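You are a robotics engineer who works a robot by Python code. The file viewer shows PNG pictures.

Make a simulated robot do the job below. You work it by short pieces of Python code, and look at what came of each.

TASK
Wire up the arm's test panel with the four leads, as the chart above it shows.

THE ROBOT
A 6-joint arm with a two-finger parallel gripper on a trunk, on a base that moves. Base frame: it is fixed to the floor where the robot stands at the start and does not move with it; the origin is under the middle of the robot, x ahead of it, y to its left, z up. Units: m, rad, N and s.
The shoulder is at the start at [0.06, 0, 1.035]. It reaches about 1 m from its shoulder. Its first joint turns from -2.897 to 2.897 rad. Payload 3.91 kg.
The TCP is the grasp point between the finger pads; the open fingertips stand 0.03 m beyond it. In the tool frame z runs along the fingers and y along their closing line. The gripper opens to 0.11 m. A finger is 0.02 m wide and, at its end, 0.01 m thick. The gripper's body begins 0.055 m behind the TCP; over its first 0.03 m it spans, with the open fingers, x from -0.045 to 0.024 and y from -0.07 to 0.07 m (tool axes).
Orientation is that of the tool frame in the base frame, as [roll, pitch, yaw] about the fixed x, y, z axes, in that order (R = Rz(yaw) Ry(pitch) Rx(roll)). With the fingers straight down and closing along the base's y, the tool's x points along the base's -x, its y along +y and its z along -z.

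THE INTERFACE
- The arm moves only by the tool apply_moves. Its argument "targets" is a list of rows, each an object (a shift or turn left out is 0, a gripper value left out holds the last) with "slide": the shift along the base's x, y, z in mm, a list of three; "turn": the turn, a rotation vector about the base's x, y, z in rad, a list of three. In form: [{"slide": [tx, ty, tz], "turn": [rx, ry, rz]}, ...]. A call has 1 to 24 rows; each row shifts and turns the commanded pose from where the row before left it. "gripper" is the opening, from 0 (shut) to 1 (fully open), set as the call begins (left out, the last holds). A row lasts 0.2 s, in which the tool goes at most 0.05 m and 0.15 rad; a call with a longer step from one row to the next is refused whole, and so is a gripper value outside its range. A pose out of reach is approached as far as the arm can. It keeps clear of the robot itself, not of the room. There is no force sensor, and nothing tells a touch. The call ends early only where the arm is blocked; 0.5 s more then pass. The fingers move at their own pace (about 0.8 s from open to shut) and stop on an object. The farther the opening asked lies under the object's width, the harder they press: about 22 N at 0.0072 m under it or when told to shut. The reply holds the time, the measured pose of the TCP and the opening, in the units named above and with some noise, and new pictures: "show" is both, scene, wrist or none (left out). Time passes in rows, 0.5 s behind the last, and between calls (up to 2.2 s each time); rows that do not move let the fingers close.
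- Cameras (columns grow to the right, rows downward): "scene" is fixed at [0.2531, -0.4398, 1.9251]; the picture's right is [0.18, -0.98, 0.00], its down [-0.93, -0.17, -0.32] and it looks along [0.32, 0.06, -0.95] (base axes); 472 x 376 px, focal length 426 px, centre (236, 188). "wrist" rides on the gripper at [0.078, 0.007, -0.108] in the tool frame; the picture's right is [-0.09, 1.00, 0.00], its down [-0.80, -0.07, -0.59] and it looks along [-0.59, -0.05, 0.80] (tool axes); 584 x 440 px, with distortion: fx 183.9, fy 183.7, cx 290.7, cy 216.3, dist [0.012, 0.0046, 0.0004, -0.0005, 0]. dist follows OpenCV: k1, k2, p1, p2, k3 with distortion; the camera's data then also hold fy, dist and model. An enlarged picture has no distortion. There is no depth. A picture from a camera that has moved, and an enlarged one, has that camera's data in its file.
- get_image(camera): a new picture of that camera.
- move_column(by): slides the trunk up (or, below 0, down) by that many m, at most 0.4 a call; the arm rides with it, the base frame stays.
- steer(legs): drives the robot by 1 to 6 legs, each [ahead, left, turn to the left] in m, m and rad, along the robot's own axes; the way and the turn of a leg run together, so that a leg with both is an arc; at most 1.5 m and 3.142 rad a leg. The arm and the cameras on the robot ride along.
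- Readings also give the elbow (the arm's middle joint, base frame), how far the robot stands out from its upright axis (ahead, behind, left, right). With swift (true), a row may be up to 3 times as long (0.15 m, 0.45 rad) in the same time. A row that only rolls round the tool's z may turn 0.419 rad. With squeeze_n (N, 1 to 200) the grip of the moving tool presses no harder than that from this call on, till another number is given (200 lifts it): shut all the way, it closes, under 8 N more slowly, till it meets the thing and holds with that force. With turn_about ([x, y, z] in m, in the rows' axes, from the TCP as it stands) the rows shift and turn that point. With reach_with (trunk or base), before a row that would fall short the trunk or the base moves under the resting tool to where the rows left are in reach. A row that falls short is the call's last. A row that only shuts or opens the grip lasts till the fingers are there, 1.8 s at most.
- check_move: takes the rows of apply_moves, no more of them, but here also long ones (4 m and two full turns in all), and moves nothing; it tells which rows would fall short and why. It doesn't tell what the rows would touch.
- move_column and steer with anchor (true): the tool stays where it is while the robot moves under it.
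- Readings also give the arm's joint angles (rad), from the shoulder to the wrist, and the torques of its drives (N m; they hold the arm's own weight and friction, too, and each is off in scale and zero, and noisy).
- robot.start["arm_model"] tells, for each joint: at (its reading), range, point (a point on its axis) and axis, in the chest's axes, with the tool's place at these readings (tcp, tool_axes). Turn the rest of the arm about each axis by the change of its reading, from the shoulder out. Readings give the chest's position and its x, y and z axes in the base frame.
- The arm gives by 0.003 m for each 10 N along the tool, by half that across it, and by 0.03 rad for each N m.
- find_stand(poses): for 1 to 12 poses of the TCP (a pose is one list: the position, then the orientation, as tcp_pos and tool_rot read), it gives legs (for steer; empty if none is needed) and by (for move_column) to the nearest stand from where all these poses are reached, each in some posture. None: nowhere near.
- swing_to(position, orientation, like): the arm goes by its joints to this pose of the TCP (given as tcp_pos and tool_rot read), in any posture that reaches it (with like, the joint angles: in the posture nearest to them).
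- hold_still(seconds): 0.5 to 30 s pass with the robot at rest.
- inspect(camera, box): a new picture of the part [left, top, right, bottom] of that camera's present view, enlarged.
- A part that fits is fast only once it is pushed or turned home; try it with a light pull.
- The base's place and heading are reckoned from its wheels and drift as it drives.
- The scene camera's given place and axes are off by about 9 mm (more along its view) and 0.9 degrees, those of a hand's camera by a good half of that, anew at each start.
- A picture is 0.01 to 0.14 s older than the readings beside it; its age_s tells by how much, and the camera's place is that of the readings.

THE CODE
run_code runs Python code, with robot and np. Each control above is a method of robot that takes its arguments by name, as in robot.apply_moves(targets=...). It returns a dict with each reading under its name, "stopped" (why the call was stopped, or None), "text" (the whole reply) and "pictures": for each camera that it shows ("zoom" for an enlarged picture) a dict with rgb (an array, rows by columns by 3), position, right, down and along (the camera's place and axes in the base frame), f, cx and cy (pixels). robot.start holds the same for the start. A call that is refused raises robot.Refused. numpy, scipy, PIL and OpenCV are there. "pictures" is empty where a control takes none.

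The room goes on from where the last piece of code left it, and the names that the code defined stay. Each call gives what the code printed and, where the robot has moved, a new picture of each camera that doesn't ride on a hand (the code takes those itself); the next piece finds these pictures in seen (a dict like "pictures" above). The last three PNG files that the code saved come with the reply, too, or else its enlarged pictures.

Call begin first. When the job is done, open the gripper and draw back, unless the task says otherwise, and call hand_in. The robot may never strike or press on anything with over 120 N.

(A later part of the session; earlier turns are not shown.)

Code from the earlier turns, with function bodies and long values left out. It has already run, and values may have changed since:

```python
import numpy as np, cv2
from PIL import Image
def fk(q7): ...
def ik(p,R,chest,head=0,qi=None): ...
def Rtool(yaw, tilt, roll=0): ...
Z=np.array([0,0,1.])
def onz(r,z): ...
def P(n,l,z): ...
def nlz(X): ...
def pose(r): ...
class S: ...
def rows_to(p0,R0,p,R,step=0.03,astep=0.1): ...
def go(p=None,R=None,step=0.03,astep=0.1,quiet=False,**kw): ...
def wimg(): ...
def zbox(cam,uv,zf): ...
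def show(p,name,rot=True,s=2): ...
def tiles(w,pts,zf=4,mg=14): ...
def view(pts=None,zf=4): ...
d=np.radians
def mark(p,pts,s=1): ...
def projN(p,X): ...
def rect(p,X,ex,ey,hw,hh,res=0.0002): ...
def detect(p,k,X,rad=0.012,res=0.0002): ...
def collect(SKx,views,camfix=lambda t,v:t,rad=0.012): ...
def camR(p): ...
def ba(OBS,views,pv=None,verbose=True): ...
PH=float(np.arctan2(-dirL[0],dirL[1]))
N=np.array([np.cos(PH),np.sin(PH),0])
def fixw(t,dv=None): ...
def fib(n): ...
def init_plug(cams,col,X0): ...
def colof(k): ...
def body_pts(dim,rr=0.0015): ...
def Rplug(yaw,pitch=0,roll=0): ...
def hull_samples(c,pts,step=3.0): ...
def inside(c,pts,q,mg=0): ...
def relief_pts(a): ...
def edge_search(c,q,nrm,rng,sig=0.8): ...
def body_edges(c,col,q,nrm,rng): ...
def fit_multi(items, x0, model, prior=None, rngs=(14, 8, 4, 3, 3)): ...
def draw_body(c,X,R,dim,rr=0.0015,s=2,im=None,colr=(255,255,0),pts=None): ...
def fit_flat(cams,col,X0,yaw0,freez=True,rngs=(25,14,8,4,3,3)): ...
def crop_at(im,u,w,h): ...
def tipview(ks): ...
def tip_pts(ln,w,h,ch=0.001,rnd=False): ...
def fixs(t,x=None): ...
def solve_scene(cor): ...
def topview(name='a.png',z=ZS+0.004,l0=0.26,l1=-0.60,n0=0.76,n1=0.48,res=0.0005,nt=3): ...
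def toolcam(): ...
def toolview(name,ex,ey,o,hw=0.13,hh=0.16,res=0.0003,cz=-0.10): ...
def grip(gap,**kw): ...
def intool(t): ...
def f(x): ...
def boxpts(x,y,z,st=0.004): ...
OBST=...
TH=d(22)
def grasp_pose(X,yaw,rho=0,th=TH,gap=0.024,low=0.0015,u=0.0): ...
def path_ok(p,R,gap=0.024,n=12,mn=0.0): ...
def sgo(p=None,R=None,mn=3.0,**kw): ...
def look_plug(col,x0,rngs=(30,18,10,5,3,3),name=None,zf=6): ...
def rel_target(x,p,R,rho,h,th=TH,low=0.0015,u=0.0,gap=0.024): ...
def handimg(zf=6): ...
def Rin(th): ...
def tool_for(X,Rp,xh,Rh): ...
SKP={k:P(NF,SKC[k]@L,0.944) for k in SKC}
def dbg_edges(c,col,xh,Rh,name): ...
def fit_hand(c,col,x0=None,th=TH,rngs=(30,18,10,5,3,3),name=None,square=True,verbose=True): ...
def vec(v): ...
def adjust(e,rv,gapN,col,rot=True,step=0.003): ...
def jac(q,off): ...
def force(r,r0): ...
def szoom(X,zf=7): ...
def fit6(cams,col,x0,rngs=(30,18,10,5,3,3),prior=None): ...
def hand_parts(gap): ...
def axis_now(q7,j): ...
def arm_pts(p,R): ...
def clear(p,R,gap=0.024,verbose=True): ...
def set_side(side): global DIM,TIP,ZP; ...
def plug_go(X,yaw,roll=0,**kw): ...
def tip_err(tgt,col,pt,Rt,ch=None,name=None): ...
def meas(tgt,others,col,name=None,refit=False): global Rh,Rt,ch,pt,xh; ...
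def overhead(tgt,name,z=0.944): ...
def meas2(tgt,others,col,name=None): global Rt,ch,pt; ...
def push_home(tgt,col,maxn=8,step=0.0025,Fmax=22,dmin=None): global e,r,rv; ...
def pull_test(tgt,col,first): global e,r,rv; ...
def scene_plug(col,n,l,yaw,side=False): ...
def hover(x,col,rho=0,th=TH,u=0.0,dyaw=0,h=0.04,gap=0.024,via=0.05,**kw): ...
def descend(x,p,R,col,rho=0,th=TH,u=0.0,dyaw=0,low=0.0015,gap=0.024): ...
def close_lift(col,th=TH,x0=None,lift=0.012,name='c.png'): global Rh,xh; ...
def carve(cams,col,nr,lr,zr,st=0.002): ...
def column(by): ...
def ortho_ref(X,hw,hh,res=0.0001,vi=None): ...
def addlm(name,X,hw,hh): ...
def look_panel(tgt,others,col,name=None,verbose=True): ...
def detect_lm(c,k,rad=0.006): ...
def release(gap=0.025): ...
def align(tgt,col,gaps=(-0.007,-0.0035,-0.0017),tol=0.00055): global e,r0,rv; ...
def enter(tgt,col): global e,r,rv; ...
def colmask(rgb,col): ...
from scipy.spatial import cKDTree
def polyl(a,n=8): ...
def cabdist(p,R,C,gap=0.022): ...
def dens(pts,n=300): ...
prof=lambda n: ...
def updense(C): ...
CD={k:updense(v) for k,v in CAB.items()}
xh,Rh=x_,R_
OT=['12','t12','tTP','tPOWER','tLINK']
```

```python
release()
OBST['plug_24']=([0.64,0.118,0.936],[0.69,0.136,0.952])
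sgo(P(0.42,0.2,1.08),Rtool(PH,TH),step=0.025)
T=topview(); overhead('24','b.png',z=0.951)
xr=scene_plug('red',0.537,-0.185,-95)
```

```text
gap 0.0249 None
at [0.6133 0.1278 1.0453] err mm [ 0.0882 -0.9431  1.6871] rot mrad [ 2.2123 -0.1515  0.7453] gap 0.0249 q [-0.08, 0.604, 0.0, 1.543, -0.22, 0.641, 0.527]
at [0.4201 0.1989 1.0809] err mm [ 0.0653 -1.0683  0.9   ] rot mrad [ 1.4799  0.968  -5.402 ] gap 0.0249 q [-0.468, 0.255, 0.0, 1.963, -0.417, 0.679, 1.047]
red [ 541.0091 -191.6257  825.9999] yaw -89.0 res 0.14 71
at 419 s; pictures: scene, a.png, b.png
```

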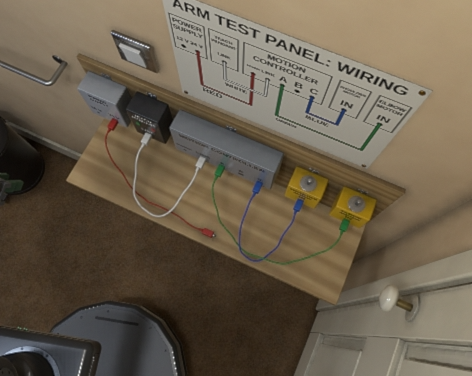

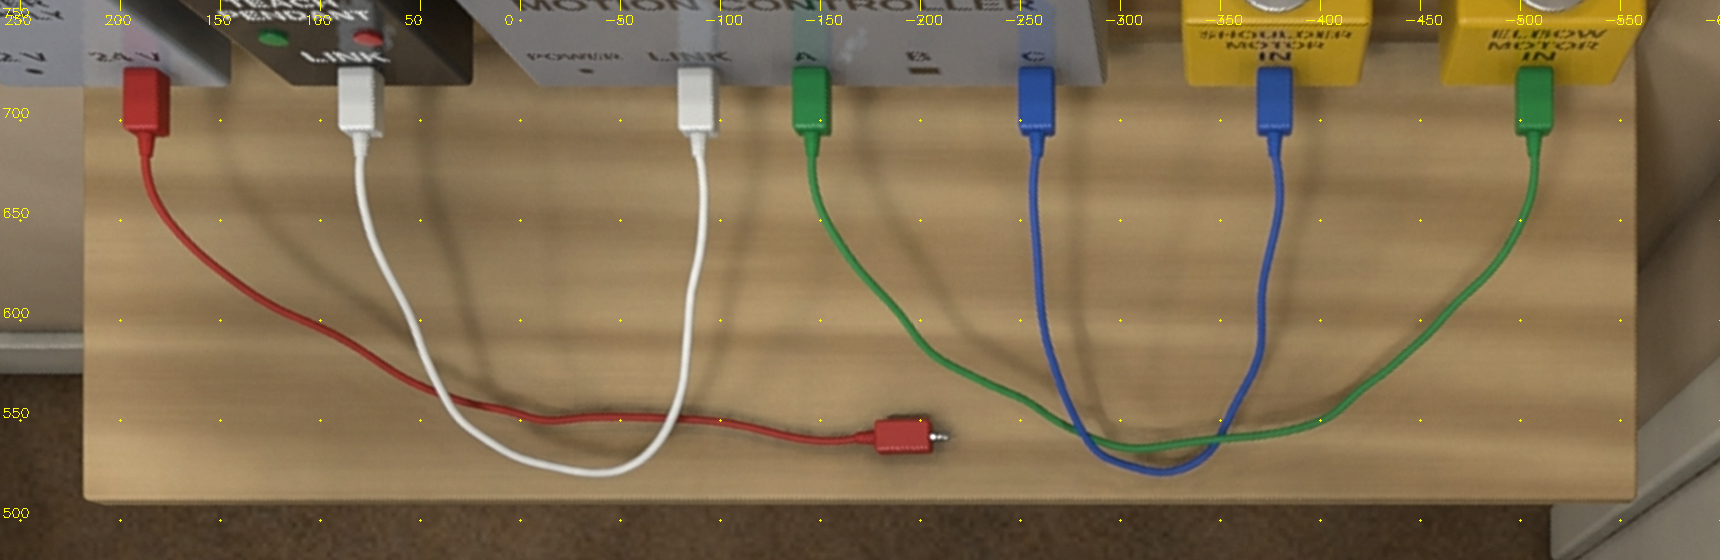

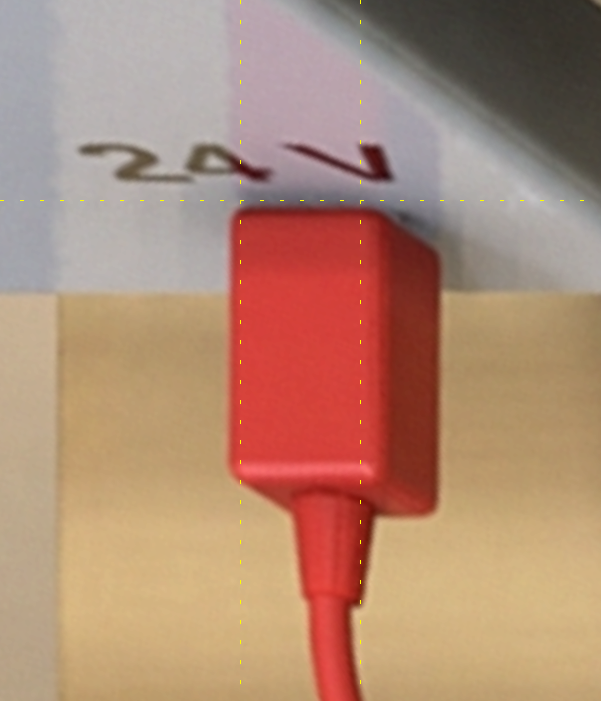

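```python
def cabd(p,R,gap=0.024):
    o={}
    for c,C in CD.items():
        Cl=(C-p)@R; best=(99,'')
        for k,Q in hand_parts(gap).items():
            if k=='wrist': continue
            dd=cKDTree(Q).query(Cl)[0].min()
            if k in('rail','hous','bump') and ((Cl>Q.min(0))&(Cl<Q.max(0))).all(1).any(): dd=-dd-0.001
            best=min(best,(float(round(dd*1000,1)),k))
        o[c]=best
    return o
for th in (22,25):
    for rho in (0,-8,8,-14,14):
        for dy in (0,-6):
            pg,Rg,up=grasp_pose(xr[:3],xr[3]+d(dy),d(rho),d(th))
            print(th,rho,dy,'up',np.round(nlz(up),2),cabd(pg,Rg))
print({k:(np.round(Q.min(0),3),np.round(Q.max(0),3)) for k,Q in hand_parts(0.024).items()})
```

```text
22 0 0 up [0. 0. 1.] {'white': (9.8, 'hous'), 'green': (9.0, 'hous'), 'blue': (71.7, 'bump')}
22 0 -6 up [0. 0. 1.] {'white': (11.6, 'hous'), 'green': (4.1, 'hous'), 'blue': (70.0, 'bump')}
22 -8 0 up [0.14 0.   0.99] {'white': (1.0, 'hous'), 'green': (4.4, 'hous'), 'blue': (69.0, 'bump')}
22 -8 -6 up [ 0.14 -0.01  0.99] {'white': (5.4, 'hous'), 'green': (-2.1, 'hous'), 'blue': (65.9, 'bump')}
22 8 0 up [-0.14 -0.    0.99] {'white': (20.0, 'hous'), 'green': (17.0, 'rail'), 'blue': (76.7, 'bump')}
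22 8 -6 up [-0.14  0.01  0.99] {'white': (20.7, 'hous'), 'green': (12.9, 'rail'), 'blue': (76.4, 'bump')}
22 -14 0 up [0.24 0.   0.97] {'white': (-2.4, 'hous'), 'green': (3.2, 'bump'), 'blue': (67.9, 'bump')}
22 -14 -6 up [ 0.24 -0.02  0.97] {'white': (5.8, 'hous'), 'green': (-2.6, 'hous'), 'blue': (63.6, 'bump')}
22 14 0 up [-0.24 -0.    0.97] {'white': (27.1, 'hous'), 'green': (25.2, 'rail'), 'blue': (81.3, 'bump')}
22 14 -6 up [-0.24  0.02  0.97] {'white': (27.0, 'hous'), 'green': (22.4, 'rail'), 'blue': (82.1, 'bump')}
25 0 0 up [0. 0. 1.] {'white': (4.7, 'hous'), 'green': (13.3, 'hous'), 'blue': (76.6, 'bump')}
25 0 -6 up [0. 0. 1.] {'white': (5.6, 'hous'), 'green': (7.2, 'hous'), 'blue': (74.8, 'bump')}
25 -8 0 up [0.14 0.   0.99] {'white': (-2.1, 'hous'), 'green': (9.9, 'hous'), 'blue': (74.1, 'bump')}
25 -8 -6 up [ 0.14 -0.01  0.99] {'white': (-1.9, 'hous'), 'green': (2.8, 'hous'), 'blue': (70.8, 'bump')}
25 8 0 up [-0.14 -0.    0.99] {'white': (15.1, 'hous'), 'green': (20.6, 'rail'), 'blue': (81.5, 'bump')}
25 8 -6 up [-0.14  0.01  0.99] {'white': (15.3, 'hous'), 'green': (16.1, 'rail'), 'blue': (81.0, 'bump')}
25 -14 0 up [0.24 0.   0.97] {'white': (-1.7, 'hous'), 'green': (4.5, 'bump'), 'blue': (72.9, 'bump')}
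25 -14 -6 up [ 0.24 -0.02  0.97] {'white': (0.7, 'hous'), 'green': (1.5, 'hous'), 'blue': (68.5, 'bump')}
25 14 0 up [-0.24 -0.    0.97] {'white': (22.3, 'hous'), 'green': (28.0, 'rail'), 'blue': (85.9, 'bump')}
25 14 -6 up [-0.24  0.02  0.97] {'white': (22.1, 'hous'), 'green': (24.5, 'rail'), 'blue': (86.0, 'fing')}
{'fing': (array([-0.011, -0.029, -0.055]), array([0.011, 0.029, 0.03 ])), 'rail': (array([-0.02 , -0.054, -0.077]), array([ 0.02 ,  0.054, -0.055])), 'hous': (array([-0.025, -0.058, -0.108]), array([ 0.025,  0.058, -0.073])), 'bump': (array([-0.045, -0.02 , -0.1  ]), array([-0.015,  0.02 , -0.055])), 'neck': (array([-0.038, -0.038, -0.18 ]), array([ 0.038,  0.038, -0.125])), 'wrist': (array([-0.068, -0.068, -0.273]), array([ 0.068,  0.068, -0.137])), 'cam': (array([ 0.03 , -0.007, -0.141]), array([ 0.104,  0.025, -0.104]))}
at 419 s; pictures: none, as the robot has not moved
```

```python
set_side(False); THG=d(22); DY=0; U=0.0; RHO=d(4)
sgo(P(0.45,-0.05,1.08),Rtool(PH-d(40),THG),step=0.03)
pg,Rg,up=grasp_pose(xr[:3],xr[3],RHO,THG)
for h in (0,0.02,0.04,0.08): print(h,cabd(pg+h*up,Rg))
x,p,R=hover(xr,'red',RHO,THG,U,DY,via=0.03)
```

```text
at [ 0.4489 -0.0523  1.0815] err mm [-1.0875 -2.28    1.5   ] rot mrad [-1.7916  0.1608  0.5364] gap 0.0249 q [0.154, 0.243, 0.0, 1.979, -0.44, 0.7, 1.127]
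0 {'white': (15.0, 'hous'), 'green': (14.6, 'rail'), 'blue': (73.9, 'bump')}
0.02 {'white': (21.9, 'hous'), 'green': (18.1, 'rail'), 'blue': (80.3, 'bump')}
0.04 {'white': (34.6, 'rail'), 'green': (20.3, 'fing'), 'blue': (75.7, 'fing')}
0.08 {'white': (61.1, 'rail'), 'green': (19.5, 'fing'), 'blue': (71.8, 'fing')}
[(1.4, 'fing', 'shelf'), (48.5, 'hous', 'plug_A'), (49.4, 'hous', 'plug_LINK'), (52.6, 'rail', 'plug_A')] [ 0.45  0.96  1.73 -0.9   0.47  2.22]
at [ 0.4981 -0.1803  1.0047] err mm [-0.5545  0.2973  1.5461] rot mrad [1.0219 5.2663 6.1764] gap 0.0249 q [0.429, 0.59, 0.0, 1.778, -0.569, 0.723, 1.829]
at [ 0.5362 -0.1805  0.8945] err mm [-0.1228 -0.0026  1.0781] rot mrad [3.0309 6.1823 4.8093] gap 0.0249 q [0.435, 0.862, 0.0, 1.737, -0.764, 0.539, 2.066]
plug [ 541.6251 -191.6397  825.8656] yaw -88.95 res 0.15 160 in tool [16.246   2.4545 67.5238]
at 426 s; pictures: scene, a.png
```

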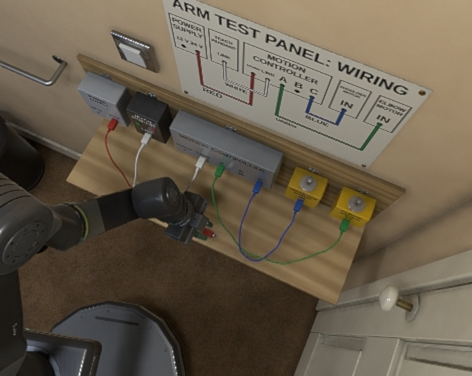

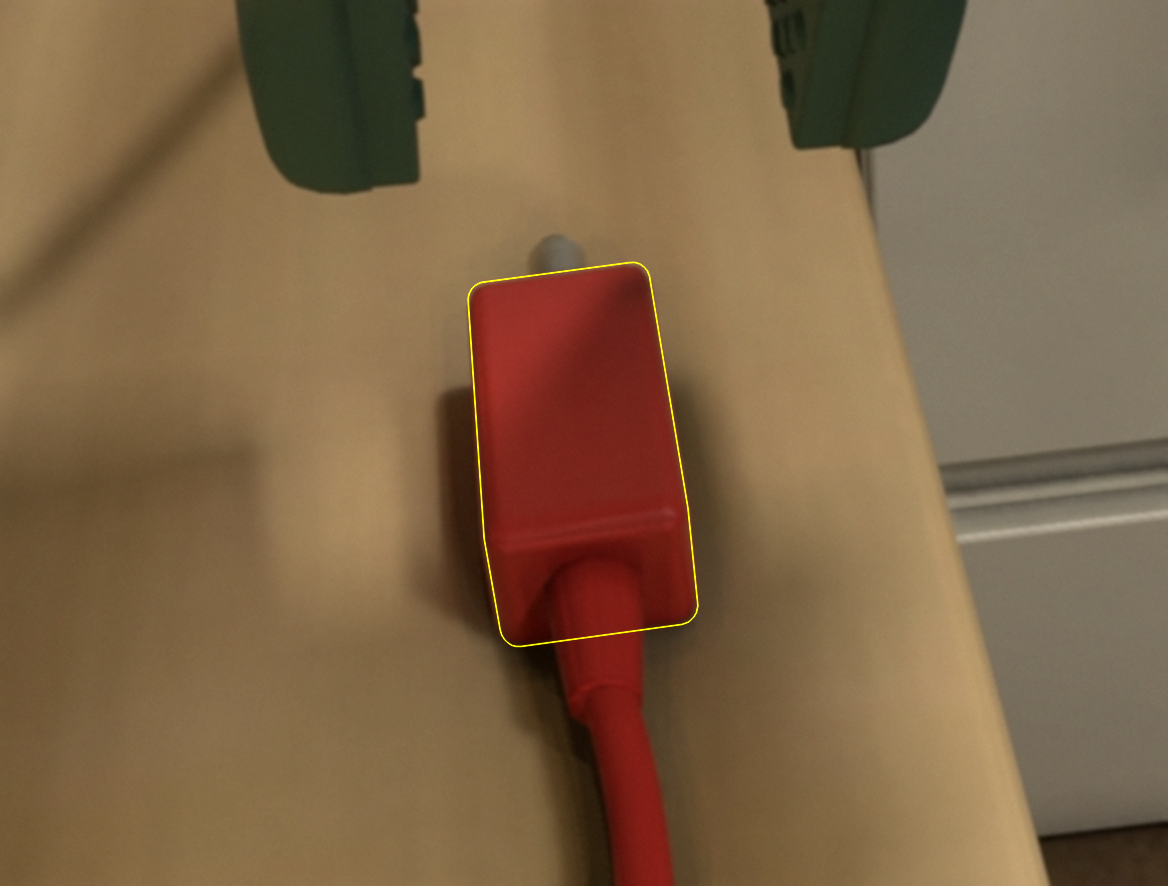

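```python
x,p,R=descend(x,p,R,'red',RHO,THG,U,DY)
print(nlz(p), S.last['joint angles'])
```

```text
to go mm [  4.0525   1.2374 -26.941 ] mrad [-1.8653 -7.4042 -2.8779]
tq [-0.99, -22.59, 0.12, -0.77, -0.49, 0.19, 0.1]
plug [ 541.2731 -190.551   826.7897] yaw -88.9 res 0.26 164 in tool [ 5.471  -0.2144 42.9878]
to go mm [  0.8096   0.1036 -11.2748] mrad [2.4775 1.9742 4.9437]
tq [-0.09, -23.58, 0.18, -0.59, -0.43, 0.21, 0.09]
plug [ 541.4131 -190.9305  825.8992] yaw -89.06 res 0.18 169 in tool [ 1.3105  0.145  31.5203]
to go mm [ 0.5256  0.6347 -2.1042] mrad [0.2153 3.1544 5.5787]
tq [-0.94, -22.77, 0.1, -0.96, -0.44, 0.22, 0.1]
plug [ 541.181  -189.8568  826.0573] yaw -89.03 res 0.18 169 in tool [ 0.5357 -0.5416 30.648 ]
to go mm [-0.2146  0.2093 -1.0475] mrad [1.1198 3.5143 4.7178]
[ 0.5395 -0.1789  0.8546] [0.443, 0.951, 0.0, 1.737, -0.901, 0.473, 2.222]
at 428 s; pictures: scene, b.png
```

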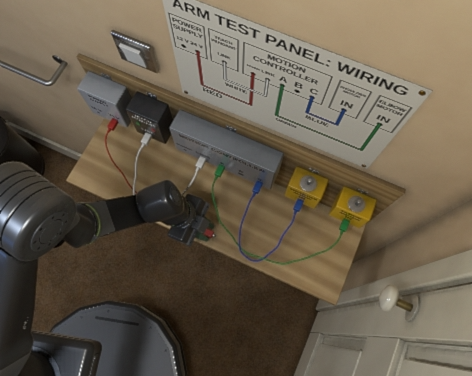

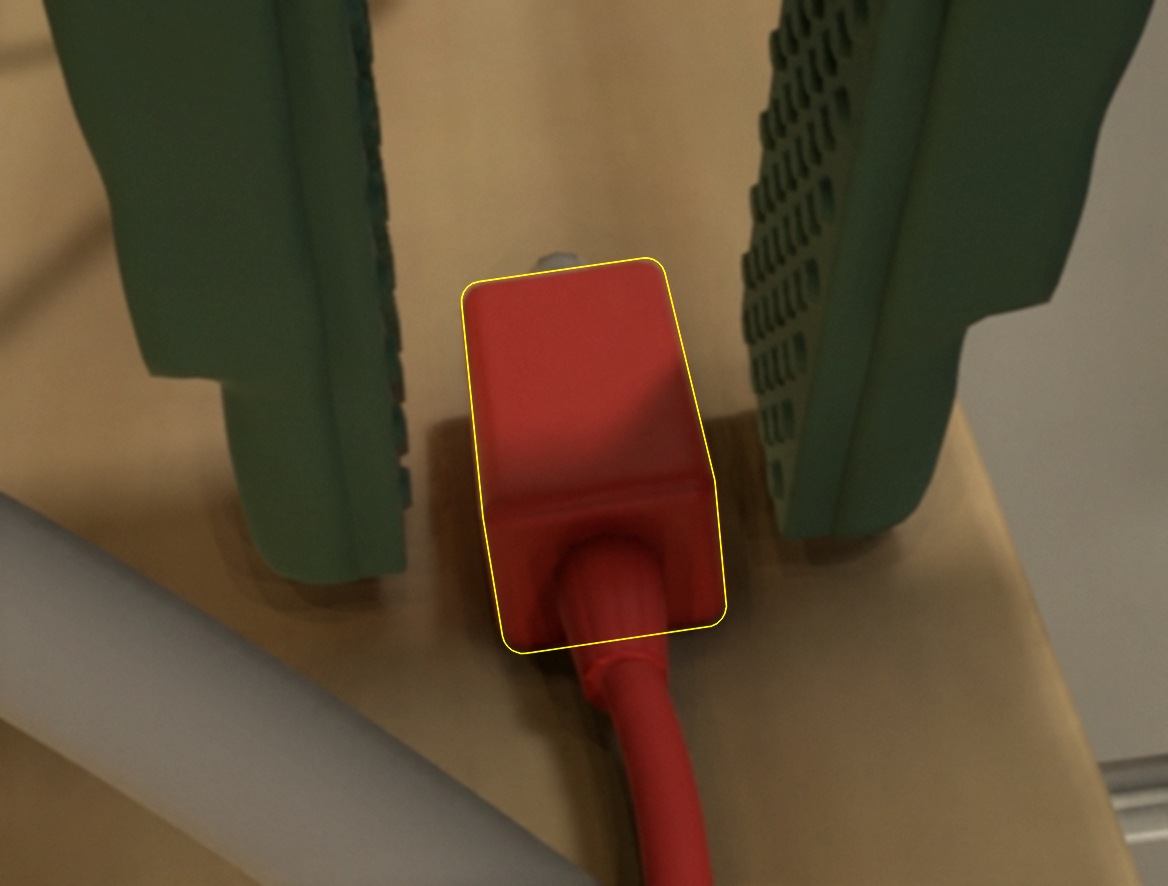

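```python
go(S.p-0.001*Z,step=0.001,quiet=True)
x,p,R=look_plug('red',x,rngs=(14,8,5,3,3))
xpre=R.T@(x[:3]-p)
close_lift('red',THG,np.r_[xpre[0],0,xpre[2],0,0,0])
```

```text
plug [ 541.7707 -190.4608  825.5341] yaw -88.96 res 0.2 169 in tool [-0.3047 -0.3629 28.6736]
gap 0.0153 None
in hand mm [-0.6  -0.09 28.06] roll,pitch,yaw deg [-2.09  0.38  0.24] res 0.2 118 tip [-21.86   0.01  36.82]
gap 0.0152
at 431 s; pictures: scene, c.png
```

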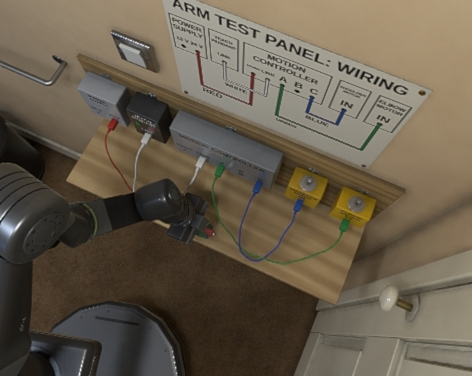

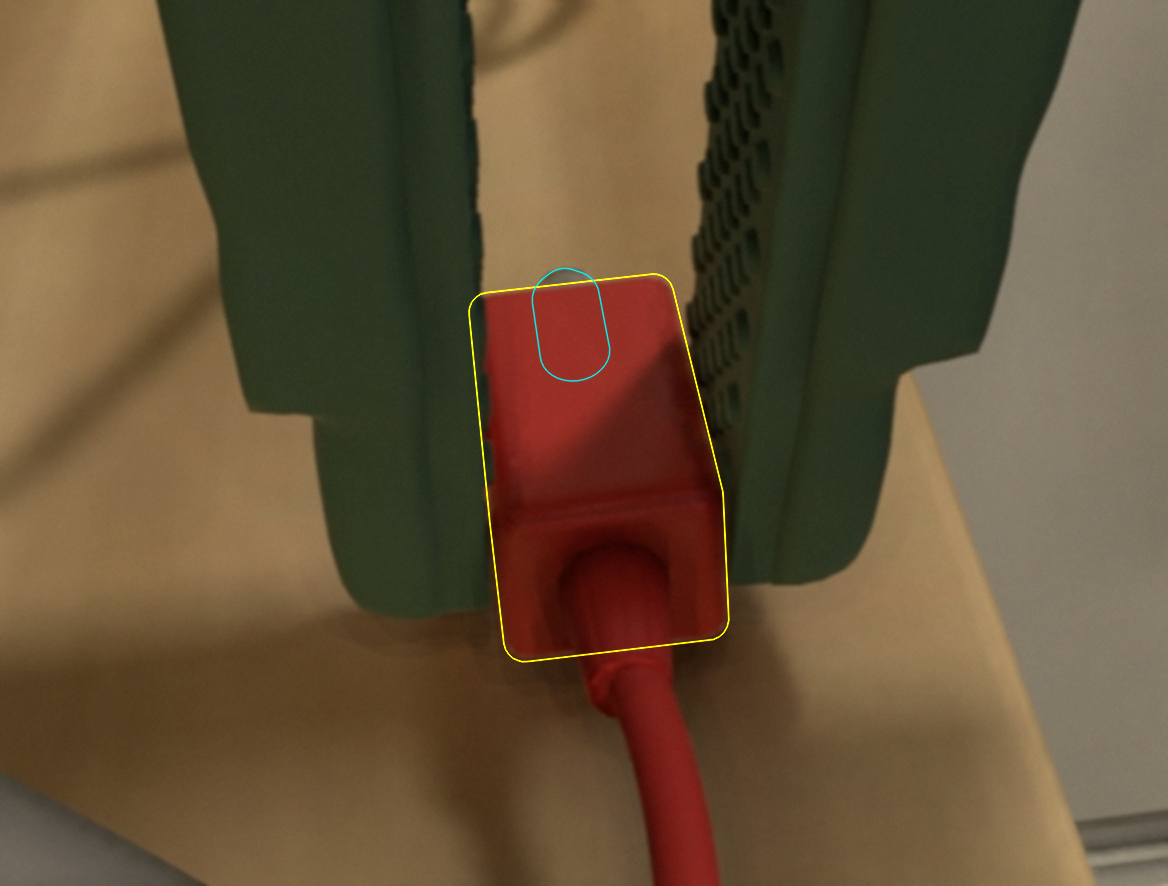

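```python
WP=[(0.50,-0.18,0.843,-92,4),(0.46,-0.145,0.848,-95,2),(0.425,-0.08,0.855,-97,0)]
b24=SKP['24']-0.039*N
for n_,l_,z_,y_,r_ in WP:
    a,B=tool_for(P(n_,l_,z_),Rplug(PH+d(y_),0,d(r_)),xh,Rh); print(cabd(a,B,0.016), np.linalg.norm(P(n_,l_,z_)-0.025*Rplug(PH+d(y_))[:,0]-b24))
for n_,l_,z_,y_,r_ in WP:
    plug_go(P(n_,l_,z_),PH+d(y_),d(r_),step=0.01,astep=0.06)
w_=wimg(); Image.fromarray(np.clip(w_['rgb']*1.4,0,255).astype(np.uint8)).rotate(180).resize((1168,880),Image.BICUBIC).save('b.png')
T=topview(n1=0.38)
```

```text
{'white': (38.6, 'hous'), 'green': (53.2, 'rail'), 'blue': (97.7, 'fing')} 0.3322068321473066
{'white': (46.6, 'rail'), 'green': (99, ''), 'blue': (99, '')} 0.32182835113153424
{'white': (64.4, 'rail'), 'green': (99, ''), 'blue': (99, '')} 0.2968143280526405
at [ 0.4973 -0.1688  0.8696] err mm [-0.5049 -0.1017  1.007 ] rot mrad [2.2777 5.6148 3.1148] gap 0.0152 q [0.454, 0.876, 0.0, 1.897, -1.073, 0.424, 2.454]
at [ 0.4596 -0.1343  0.8737] err mm [ 0.3134 -0.6332  0.032 ] rot mrad [4.034  6.5668 4.6958] gap 0.0152 q [0.377, 0.831, 0.0, 2.0, -1.042, 0.45, 2.553]
at [ 0.4261 -0.0689  0.8828] err mm [ 0.5159 -0.121   2.0882] rot mrad [1.8961 5.18   1.9103] gap 0.0152 q [0.188, 0.782, 0.0, 2.08, -0.89, 0.504, 2.625]
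at 436 s; pictures: scene, b.png, a.png
```

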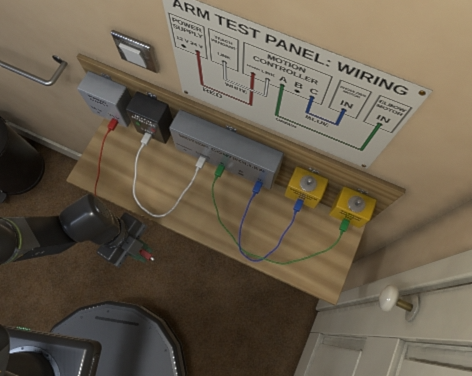

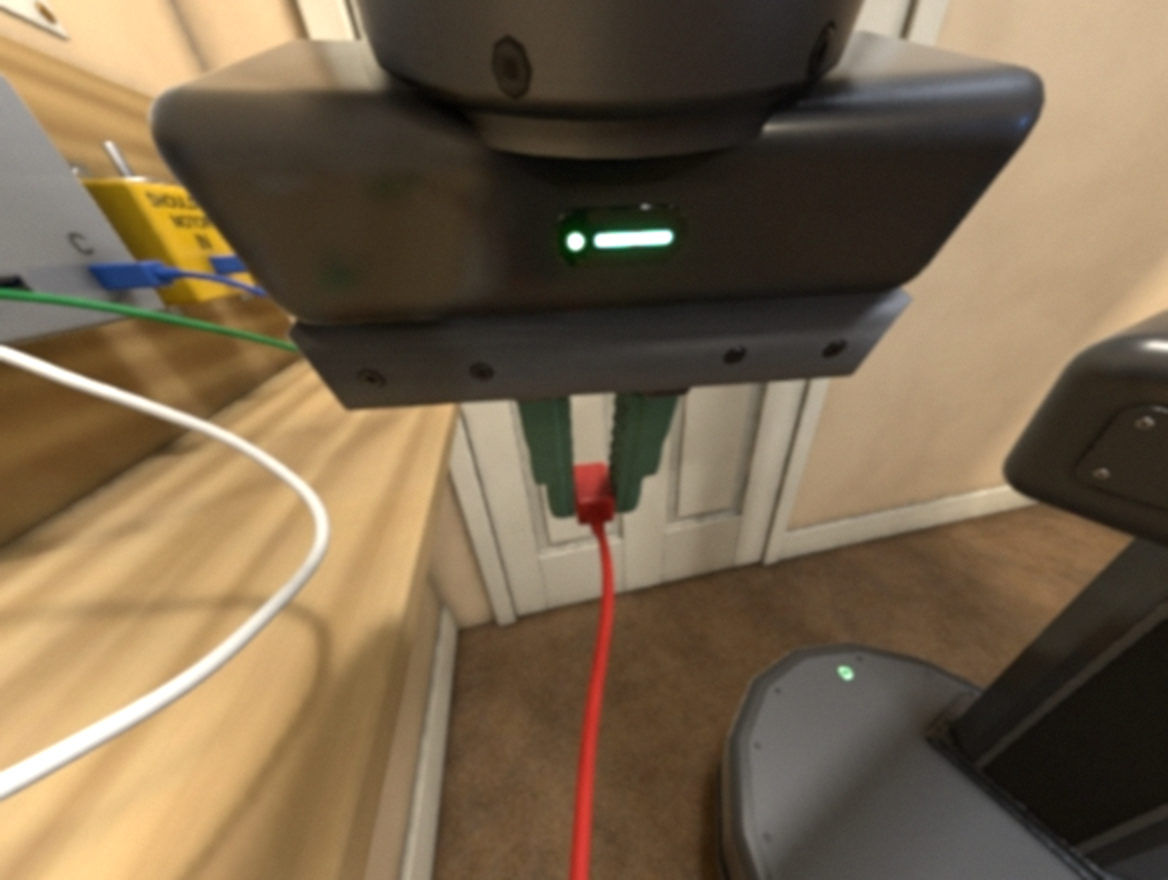

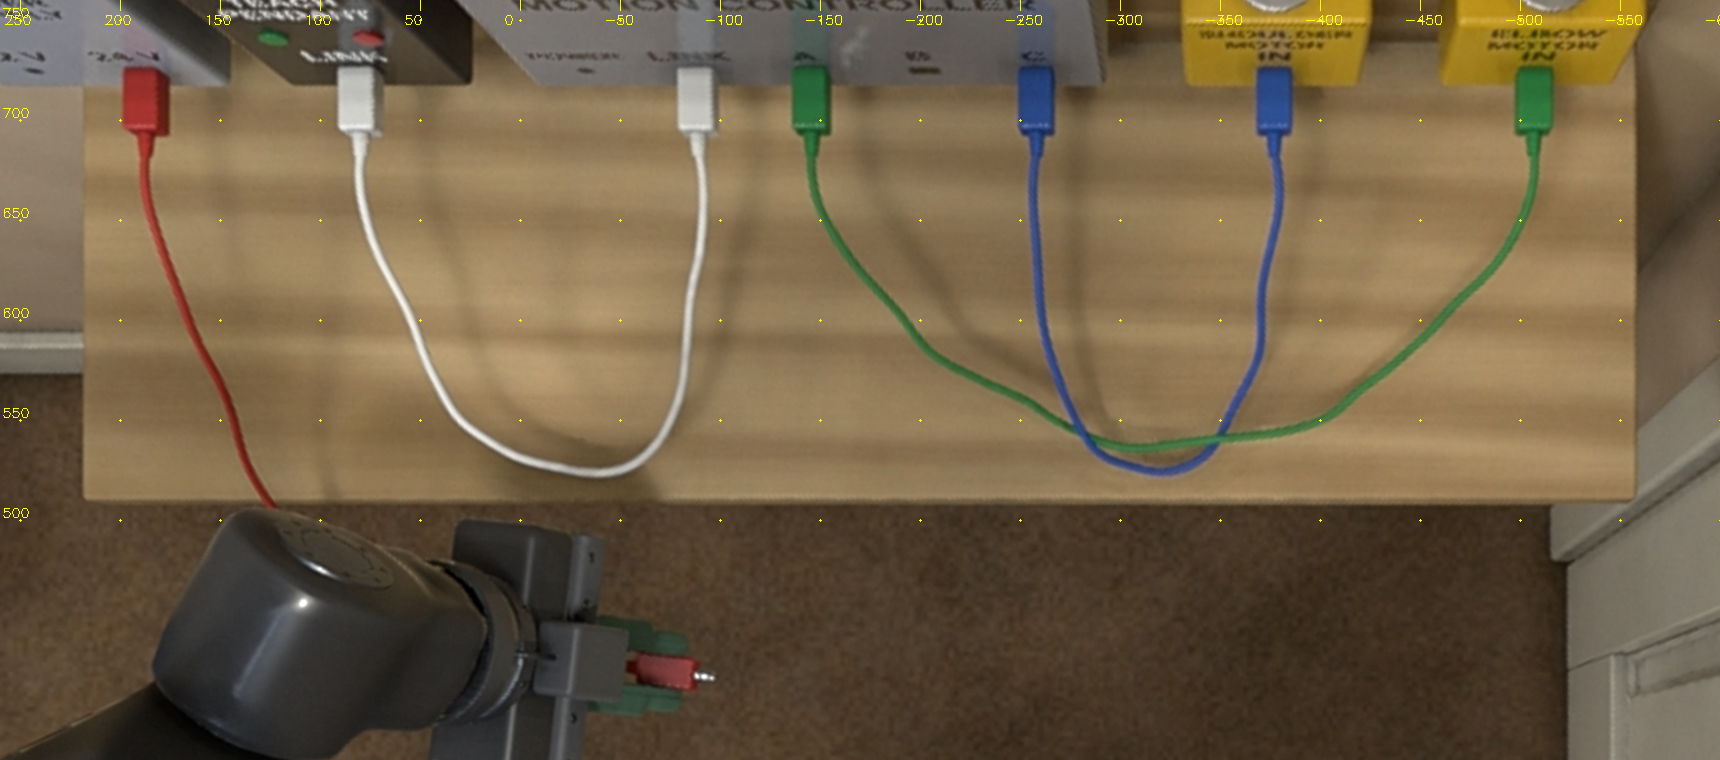

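```python
WP=[(0.44,-0.07,0.95,-88,0),(0.50,-0.09,0.975,-62,0),(0.565,-0.085,0.97,-32,0),(0.612,-0.072,0.952,-8,0)]
for n_,l_,z_,y_,r_ in WP:
    a,B=tool_for(P(n_,l_,z_),Rplug(PH+d(y_),0,d(r_)),xh,Rh); print(cabd(a,B,0.016), np.linalg.norm(P(n_,l_,z_)-0.025*Rplug(PH+d(y_))[:,0]-b24))
for n_,l_,z_,y_,r_ in WP:
    plug_go(P(n_,l_,z_),PH+d(y_),d(r_),step=0.012,astep=0.06)
plug_go(SKP['POWER']-(0.014+0.009+0.02)*N,PH,step=0.008)
OT=['B','tTP','tLINK','tA','t24','tB']
pt,Rt,ch=look_panel('POWER',OT,'red'); x_,R_=fit_hand(ch,'red',xh,th=THG,rngs=(10,5,3,3)); xh,Rh=x_,R_; e,rv=tip_err('POWER','red',pt,Rt,ch,'a.png')
```

```text
{'white': (93.4, 'fing'), 'green': (99, ''), 'blue': (99, '')} 0.2681988066821012
{'white': (90.1, 'fing'), 'green': (99, ''), 'blue': (99, '')} 0.2518501385176862
{'white': (58.4, 'fing'), 'green': (95.1, 'fing'), 'blue': (99, '')} 0.22431648349412633
{'white': (30.9, 'fing'), 'green': (80.2, 'fing'), 'blue': (99, '')} 0.20377446587941894
at [ 0.4382 -0.0575  0.9751] err mm [-0.5665  1.2934 -0.6118] rot mrad [ 0.0559  6.3186 -1.5523] gap 0.0152 q [0.129, 0.541, 0.0, 2.016, -0.628, 0.703, 2.204]
at [ 0.494  -0.0799  1.0021] err mm [-0.0112  0.5778  1.3882] rot mrad [-0.6268  1.5801  2.5635] gap 0.0152 q [0.225, 0.52, 0.0, 1.937, -0.651, 0.581, 1.676]
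at [ 0.5527 -0.0798  0.995 ] err mm [-2.3204 -0.0546 -0.7118] rot mrad [-3.1971 -0.1149 -0.4182] gap 0.0152 q [0.281, 0.585, 0.0, 1.805, -0.436, 0.433, 0.935]
at [ 0.6001 -0.0721  0.9763] err mm [-0.6289 -0.8634 -1.4118] rot mrad [-2.4031  1.5559  0.7067] gap 0.0152 q [0.316, 0.677, 0.0, 1.627, -0.021, 0.443, 0.127]
at [ 0.6276 -0.0695  0.9701] err mm [-2.2424 -0.0231  0.3882] rot mrad [-2.5333  4.2117 -3.9157] gap 0.0152 q [0.333, 0.737, 0.0, 1.513, 0.099, 0.508, -0.12]
seen [('B', 12.7), ('tTP', 0.97), ('t24', 0.97), ('tB', 0.87)] res [ 2.1 -0.8  0.1  0.3 -0.2 -0.2 -1.8  0.6] corr [1.3 0.2 0.3] [ 0.7 -0.9 -1.7]
in hand mm [-0.86 -0.07 28.53] roll,pitch,yaw deg [-1.58  0.41 -0.02] res 0.17 118 tip [-22.12  -0.08  37.3 ]
tip-socket (N,L,z) mm [-22.33  -2.5   -0.94] roll,pitch,yaw mrad [ 4.2  3.  -8.1]
at 446 s; pictures: scene, a.png
```

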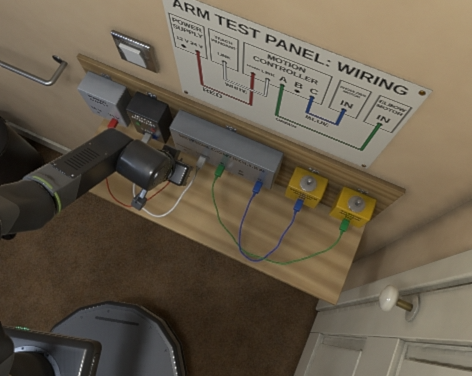

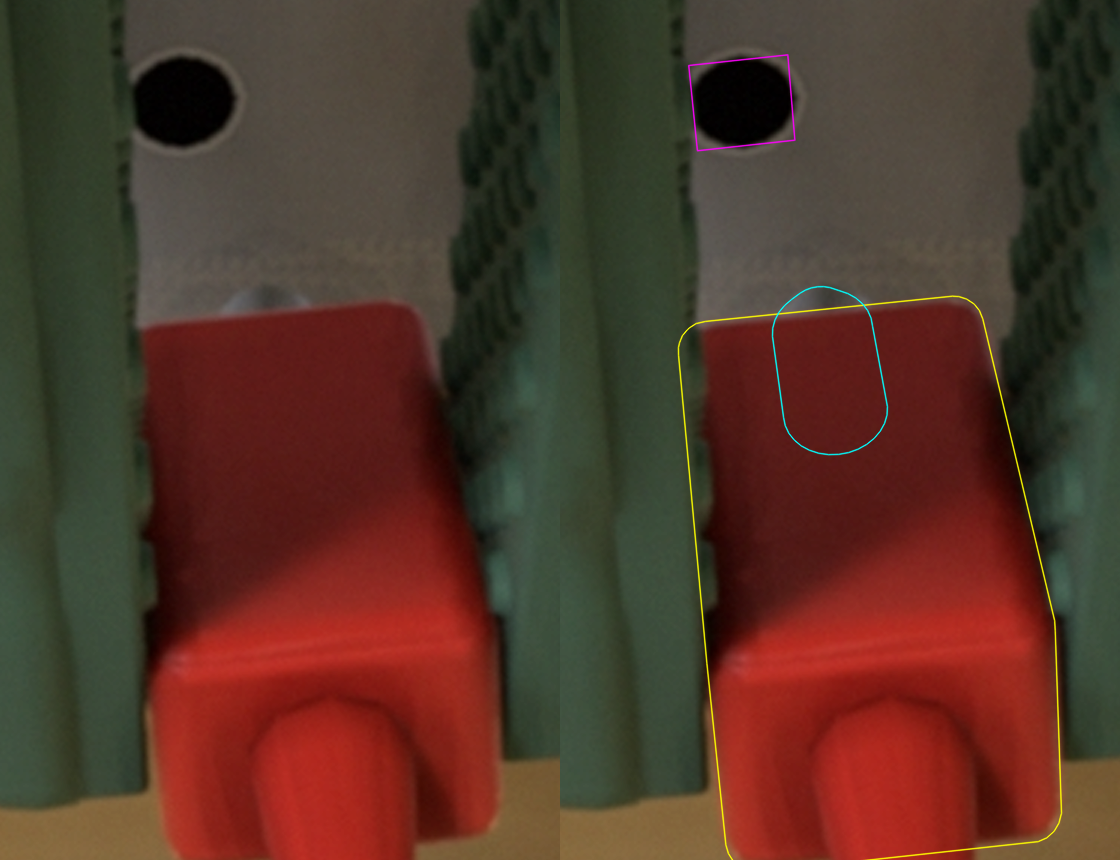

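```python
OT=['B','tTP','tLINK','tA','t24','tC']
e,rv=meas2('POWER',OT,'red')
print(align('POWER','red',gaps=(-0.011,-0.006,-0.003)))
```

```text
seen [('B', 12.7), ('tTP', 0.97), ('t24', 0.97), ('tC', 0.94)] res [ 2.  -0.7 -0.5  0.4  0.2 -0.2 -1.2  0.4] corr [1.3 0.3 0.3] [ 0.5 -0.9 -2.2]
tip-socket (N,L,z) mm [-22.33  -2.42  -0.95] roll,pitch,yaw mrad [ 4.   3.  -8.6]
moved [11.26  2.23  0.85] tq [-0.6, -22.87, 0.1, -3.05, -0.65, -0.27, 0.08] gap 0.0152
seen [('POWER', 6.1), ('B', 12.6), ('tTP', 0.97), ('tA', 0.96), ('t24', 0.97), ('tC', 0.95)] res [ 0.4 -0.3  2.8 -0.3  0.2  0.2 -1.6  0.8 -0.2 -0.1 -0.6 -0.2] corr [-0.8 -0.1  0. ] [-0.3 -0.7 -2.4]
tip-socket (N,L,z) mm [-11.06  -0.03   0.21] roll,pitch,yaw mrad [4.4 2.8 0.1]
moved [ 5.06  0.03 -0.21] tq [-0.96, -22.5, 0.11, -3.37, -0.68, -0.33, 0.09] gap 0.0152
seen [('B', 12.7), ('tTP', 0.97), ('tA', 0.95), ('t24', 0.97), ('tC', 0.95)] res [ 3.3 -0.2  0.2  0.  -1.3  0.8 -0.2 -0.2 -0.7 -0.3] corr [-0.9 -0.9 -0.5] [-0.6 -0.8 -0.4]
tip-socket (N,L,z) mm [-6.45  0.58 -0.33] roll,pitch,yaw mrad [4.6 5.6 0.1]
moved [ 3.45 -0.58  0.33] tq [-0.91, -22.7, 0.17, -3.36, -0.68, -0.35, 0.08] gap 0.0152
seen [('B', 12.8), ('tTP', 0.97), ('tA', 0.95), ('t24', 0.97), ('tC', 0.94)] res [ 2.9 -0.2  0.4  0.1 -1.5  1.  -0.2 -0.3 -0.6 -0.5] corr [0.5 0.1 0.6] [ 0.4 -1.4 -0.5]
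tip-socket (N,L,z) mm [-2.68  0.18  0.11] roll,pitch,yaw mrad [4.6 3.7 0.1]
True
at 450 s; pictures: scene, a.png
```

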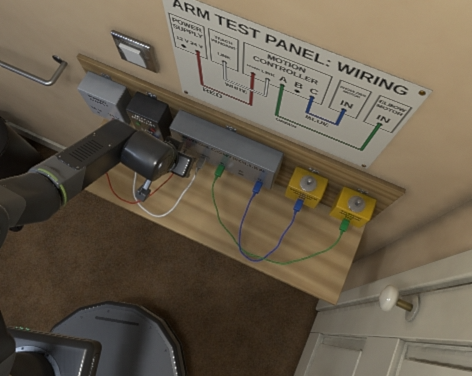

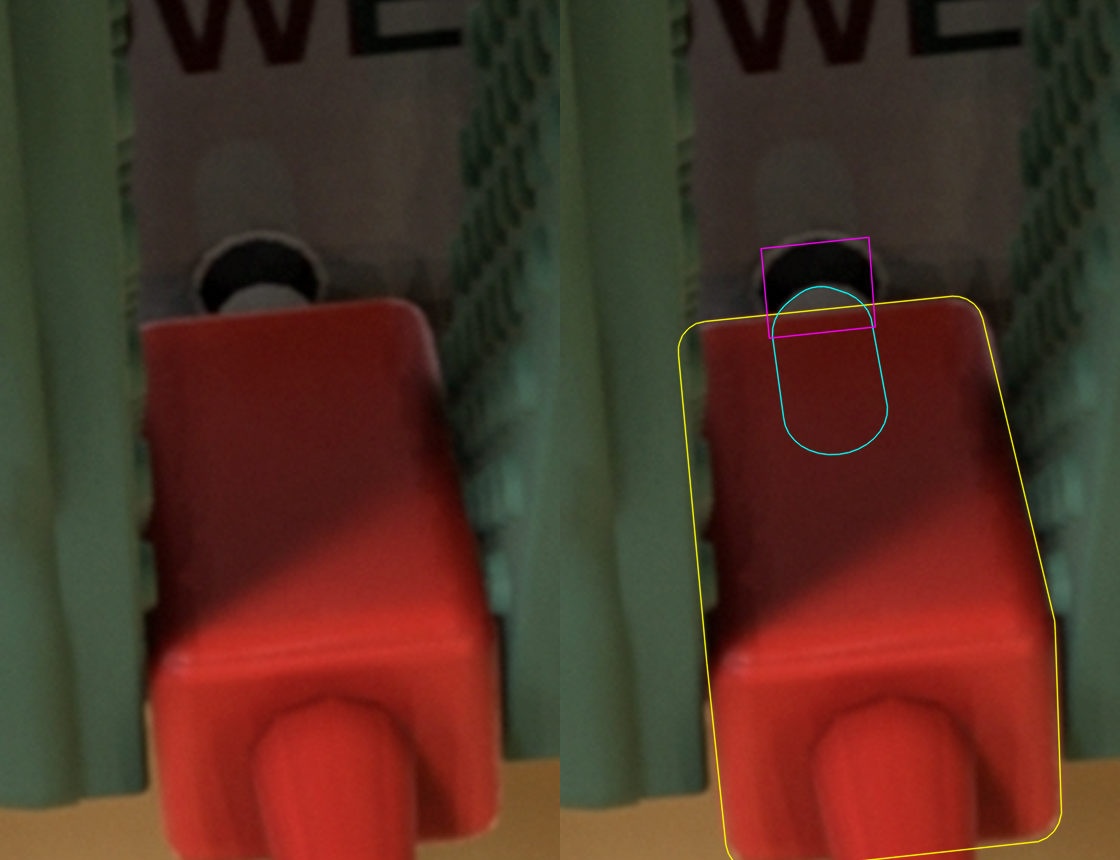

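```python
enter('POWER','red')
```

```text
moved [ 4.18 -0.11 -0.06] tq [-2.18, -22.9, 0.15, -4.01, -0.61, -0.6, 0.06] gap 0.0152
push force est (N,L,z) [1.3 1.7 0.2]
seen [('B', 12.7), ('tTP', 0.97), ('tA', 0.95), ('t24', 0.97), ('tC', 0.94)] res [ 2.6 -0.1  0.3  0.1 -1.2  1.1 -0.2 -0.4 -0.6 -0.6] corr [-0.2 -0.6 -0.1] [-1.2 -1.1 -0. ]
tip-socket (N,L,z) mm [0.21 0.25 0.19] roll,pitch,yaw mrad [ 3.7  6.  -1. ]
push force est (N,L,z) [ 5.8  0.4 -1.4]
seen [('B', 12.7), ('tTP', 0.97), ('tA', 0.95), ('t24', 0.97), ('tC', 0.94)] res [ 2.8 -0.2  0.5 -0.  -1.5  1.  -0.3 -0.2 -0.6 -0.5] corr [-1.3 -0.3  0. ] [ 0.8 -1.  -1.8]
in hand mm [-0.92 -0.02 28.6 ] roll,pitch,yaw deg [-1.39  0.34  0.37] res 0.17 118 tip [-22.19   0.13  37.35]
tip-socket (N,L,z) mm [2.18 0.19 0.19] roll,pitch,yaw mrad [ 0.4  3.3 -1. ]
at 452 s; pictures: scene, b.png
```

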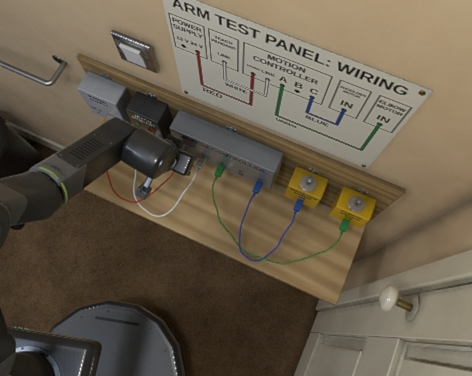

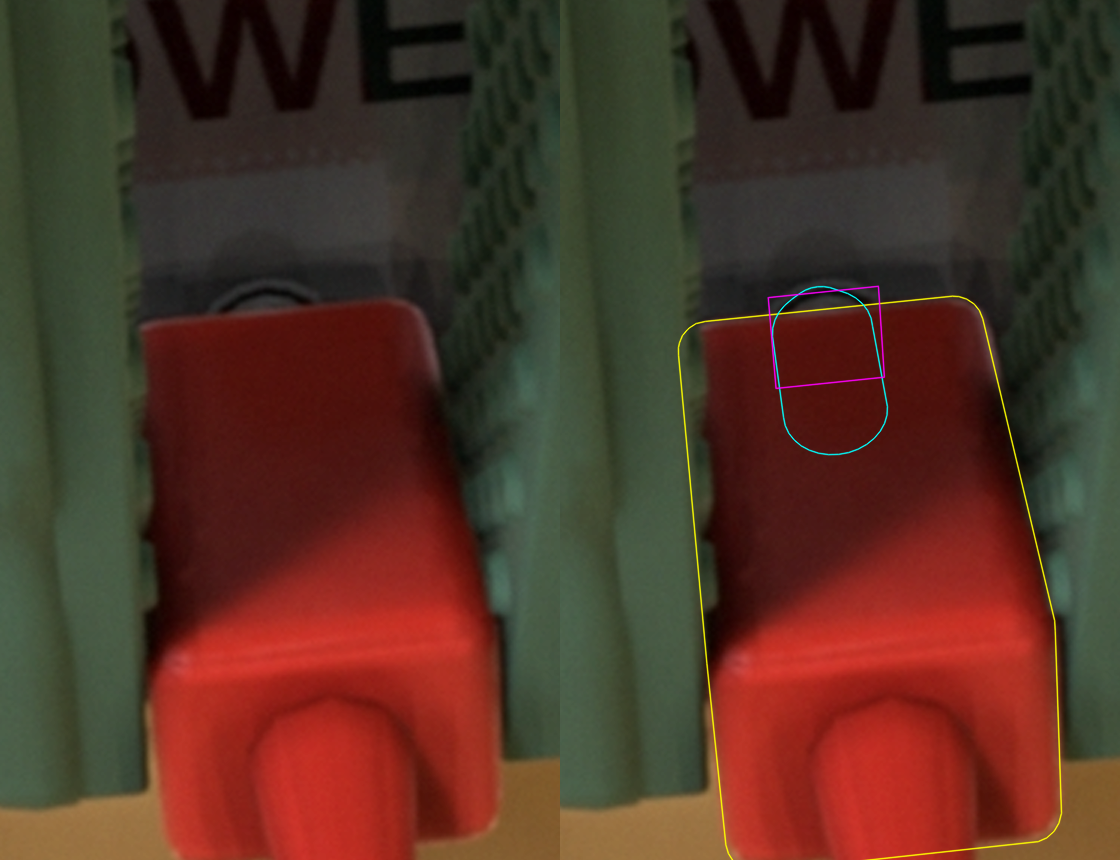

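```python
push_home('POWER','red',maxn=7,step=0.002,Fmax=20,dmin=0.0075)
```

```text
push force est (N,L,z) [ 8.2 -0.6 -2. ]
seen [('B', 12.7), ('tTP', 0.97), ('tA', 0.95), ('t24', 0.97), ('tC', 0.94)] res [ 3.4 -0.1  0.4 -0.1 -1.3  0.9 -0.3 -0.2 -0.7 -0.4] corr [-1.1  0.8 -1. ] [-1.5 -0.9 -0.8]
tip-socket (N,L,z) mm [3.3  0.19 0.19] roll,pitch,yaw mrad [ 0.8  4.6 -0.2]
push force est (N,L,z) [11.2  0.  -2.5]
seen [('B', 12.9), ('tTP', 0.97), ('tA', 0.95), ('t24', 0.97), ('tC', 0.93)] res [ 3.4 -0.3  0.4  0.3 -1.5  1.2 -0.3 -0.4 -0.6 -0.6] corr [0.5 0.2 0.3] [ 0.3 -1.4 -0.5]
tip-socket (N,L,z) mm [4.06 0.2  0.17] roll,pitch,yaw mrad [ 1.   6.3 -0.7]
push force est (N,L,z) [10.8 -0.6 -2.6]
seen [('B', 12.8), ('tTP', 0.97), ('tA', 0.95), ('t24', 0.97), ('tC', 0.93)] res [ 2.7  0.1  0.5  0.1 -1.5  1.  -0.3 -0.4 -0.5 -0.7] corr [-0.5  0.4  0.3] [-0.8 -1.3  0.3]
tip-socket (N,L,z) mm [6.84 0.14 0.19] roll,pitch,yaw mrad [1.3 5.1 0.2]
push force est (N,L,z) [10.3 -0.3 -2.3]
seen [('B', 12.8), ('tTP', 0.97), ('tA', 0.95), ('t24', 0.97), ('tC', 0.94)] res [ 2.8  0.2  0.6  0.2 -1.5  1.2 -0.3 -0.5 -0.6 -1.2] corr [-0.1 -0.2 -0.2] [-1.  -1.4 -0.6]
tip-socket (N,L,z) mm [8.9  0.12 0.18] roll,pitch,yaw mrad [ 0.6  5.5 -1.6]
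push force est (N,L,z) [14.9 -1.2 -4. ]
seen [('B', 12.9), ('tTP', 0.97), ('tA', 0.95), ('t24', 0.97), ('tC', 0.93)] res [ 3.8  0.3  0.4 -0.  -1.4  1.  -0.2 -0.3 -0.7 -0.9] corr [0.1 0.5 0.5] [-1.4 -1.8  0.2]
tip-socket (N,L,z) mm [8.9  0.11 0.16] roll,pitch,yaw mrad [ 0.9  8.3 -0.6]
home
at 455 s; pictures: scene, a.png
```

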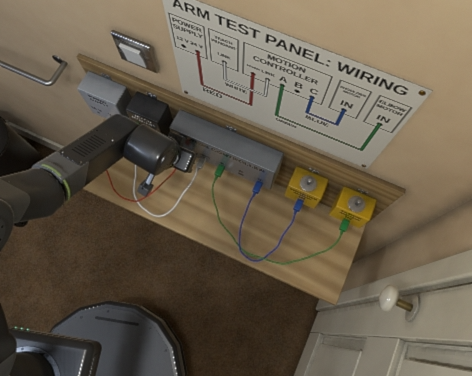

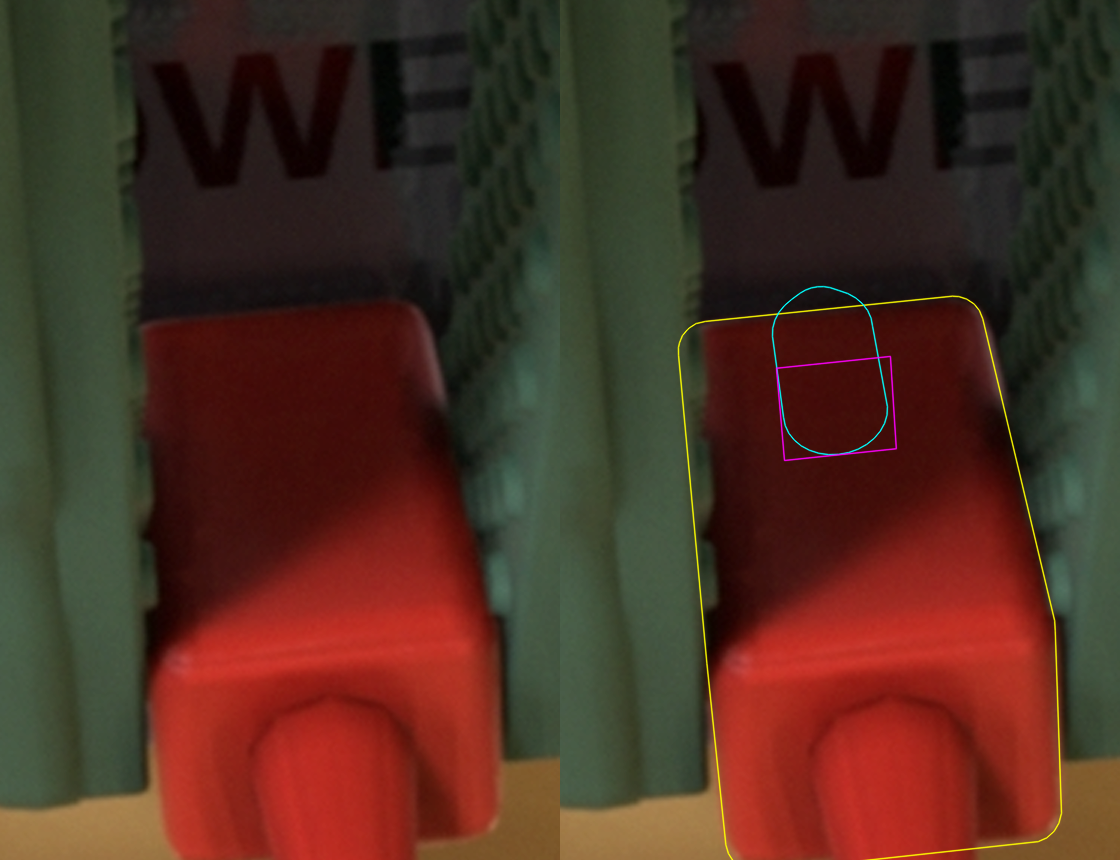

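```python
pull_test('POWER','red',0.0055); e,rv=meas2('POWER',OT,'red','a.png')
```

```text
push force est (N,L,z) [2.4 2.2 0.9]
seen [('B', 12.7), ('tTP', 0.97), ('tA', 0.95), ('t24', 0.97), ('tC', 0.94)] res [ 2.5 -0.   0.5 -0.  -1.4  1.2 -0.3 -0.3 -0.6 -0.8] corr [-0.9 -0.  -0.8] [-0.5 -0.9 -0.7]
tip-socket (N,L,z) mm [9.01 0.09 0.2 ] roll,pitch,yaw mrad [ 0.5  0.3 -0.2]
push force est (N,L,z) [ 0.1 -0.1  0.8]
seen [('B', 12.7), ('tTP', 0.97), ('tA', 0.95), ('t24', 0.97), ('tC', 0.94)] res [ 2.7 -0.3  0.5  0.1 -1.4  1.2 -0.3 -0.3 -0.6 -0.5] corr [-0.9  0.2 -0.7] [-0.7 -0.8 -1.6]
tip-socket (N,L,z) mm [8.99 0.09 0.21] roll,pitch,yaw mrad [ 0.  -1.5 -0.9]
push force est (N,L,z) [-4.7  2.   2.8]
seen [('B', 12.7), ('tTP', 0.97), ('tA', 0.95), ('t24', 0.97), ('tC', 0.94)] res [ 2.5 -0.2  0.3  0.  -1.4  1.2 -0.2 -0.3 -0.5 -0.6] corr [-0.8  0.  -0.9] [ 0.5 -0.8 -0. ]
tip-socket (N,L,z) mm [8.99 0.11 0.23] roll,pitch,yaw mrad [ 0.  -4.2 -0.1]
push force est (N,L,z) [-1.6 -0.1  1. ]
seen [('B', 12.7), ('tTP', 0.97), ('tA', 0.95), ('t24', 0.97), ('tC', 0.94)] res [ 2.9 -0.   0.4  0.  -1.3  1.1 -0.2 -0.3 -0.6 -0.7] corr [-0.8  0.1 -0.9] [ 0.1 -1.  -0.4]
tip-socket (N,L,z) mm [8.91 0.1  0.23] roll,pitch,yaw mrad [-0.2 -4.1 -0.1]
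seen [('B', 12.7), ('tTP', 0.97), ('tA', 0.95), ('t24', 0.97), ('tC', 0.94)] res [ 2.9 -0.   0.4  0.  -1.3  1.1 -0.2 -0.3 -0.6 -0.7] corr [-0.8  0.1 -0.9] [ 0.1 -1.  -0.4]
tip-socket (N,L,z) mm [8.91 0.1  0.23] roll,pitch,yaw mrad [-0.2 -4.1 -0.1]
at 457 s; pictures: scene, a.png
```

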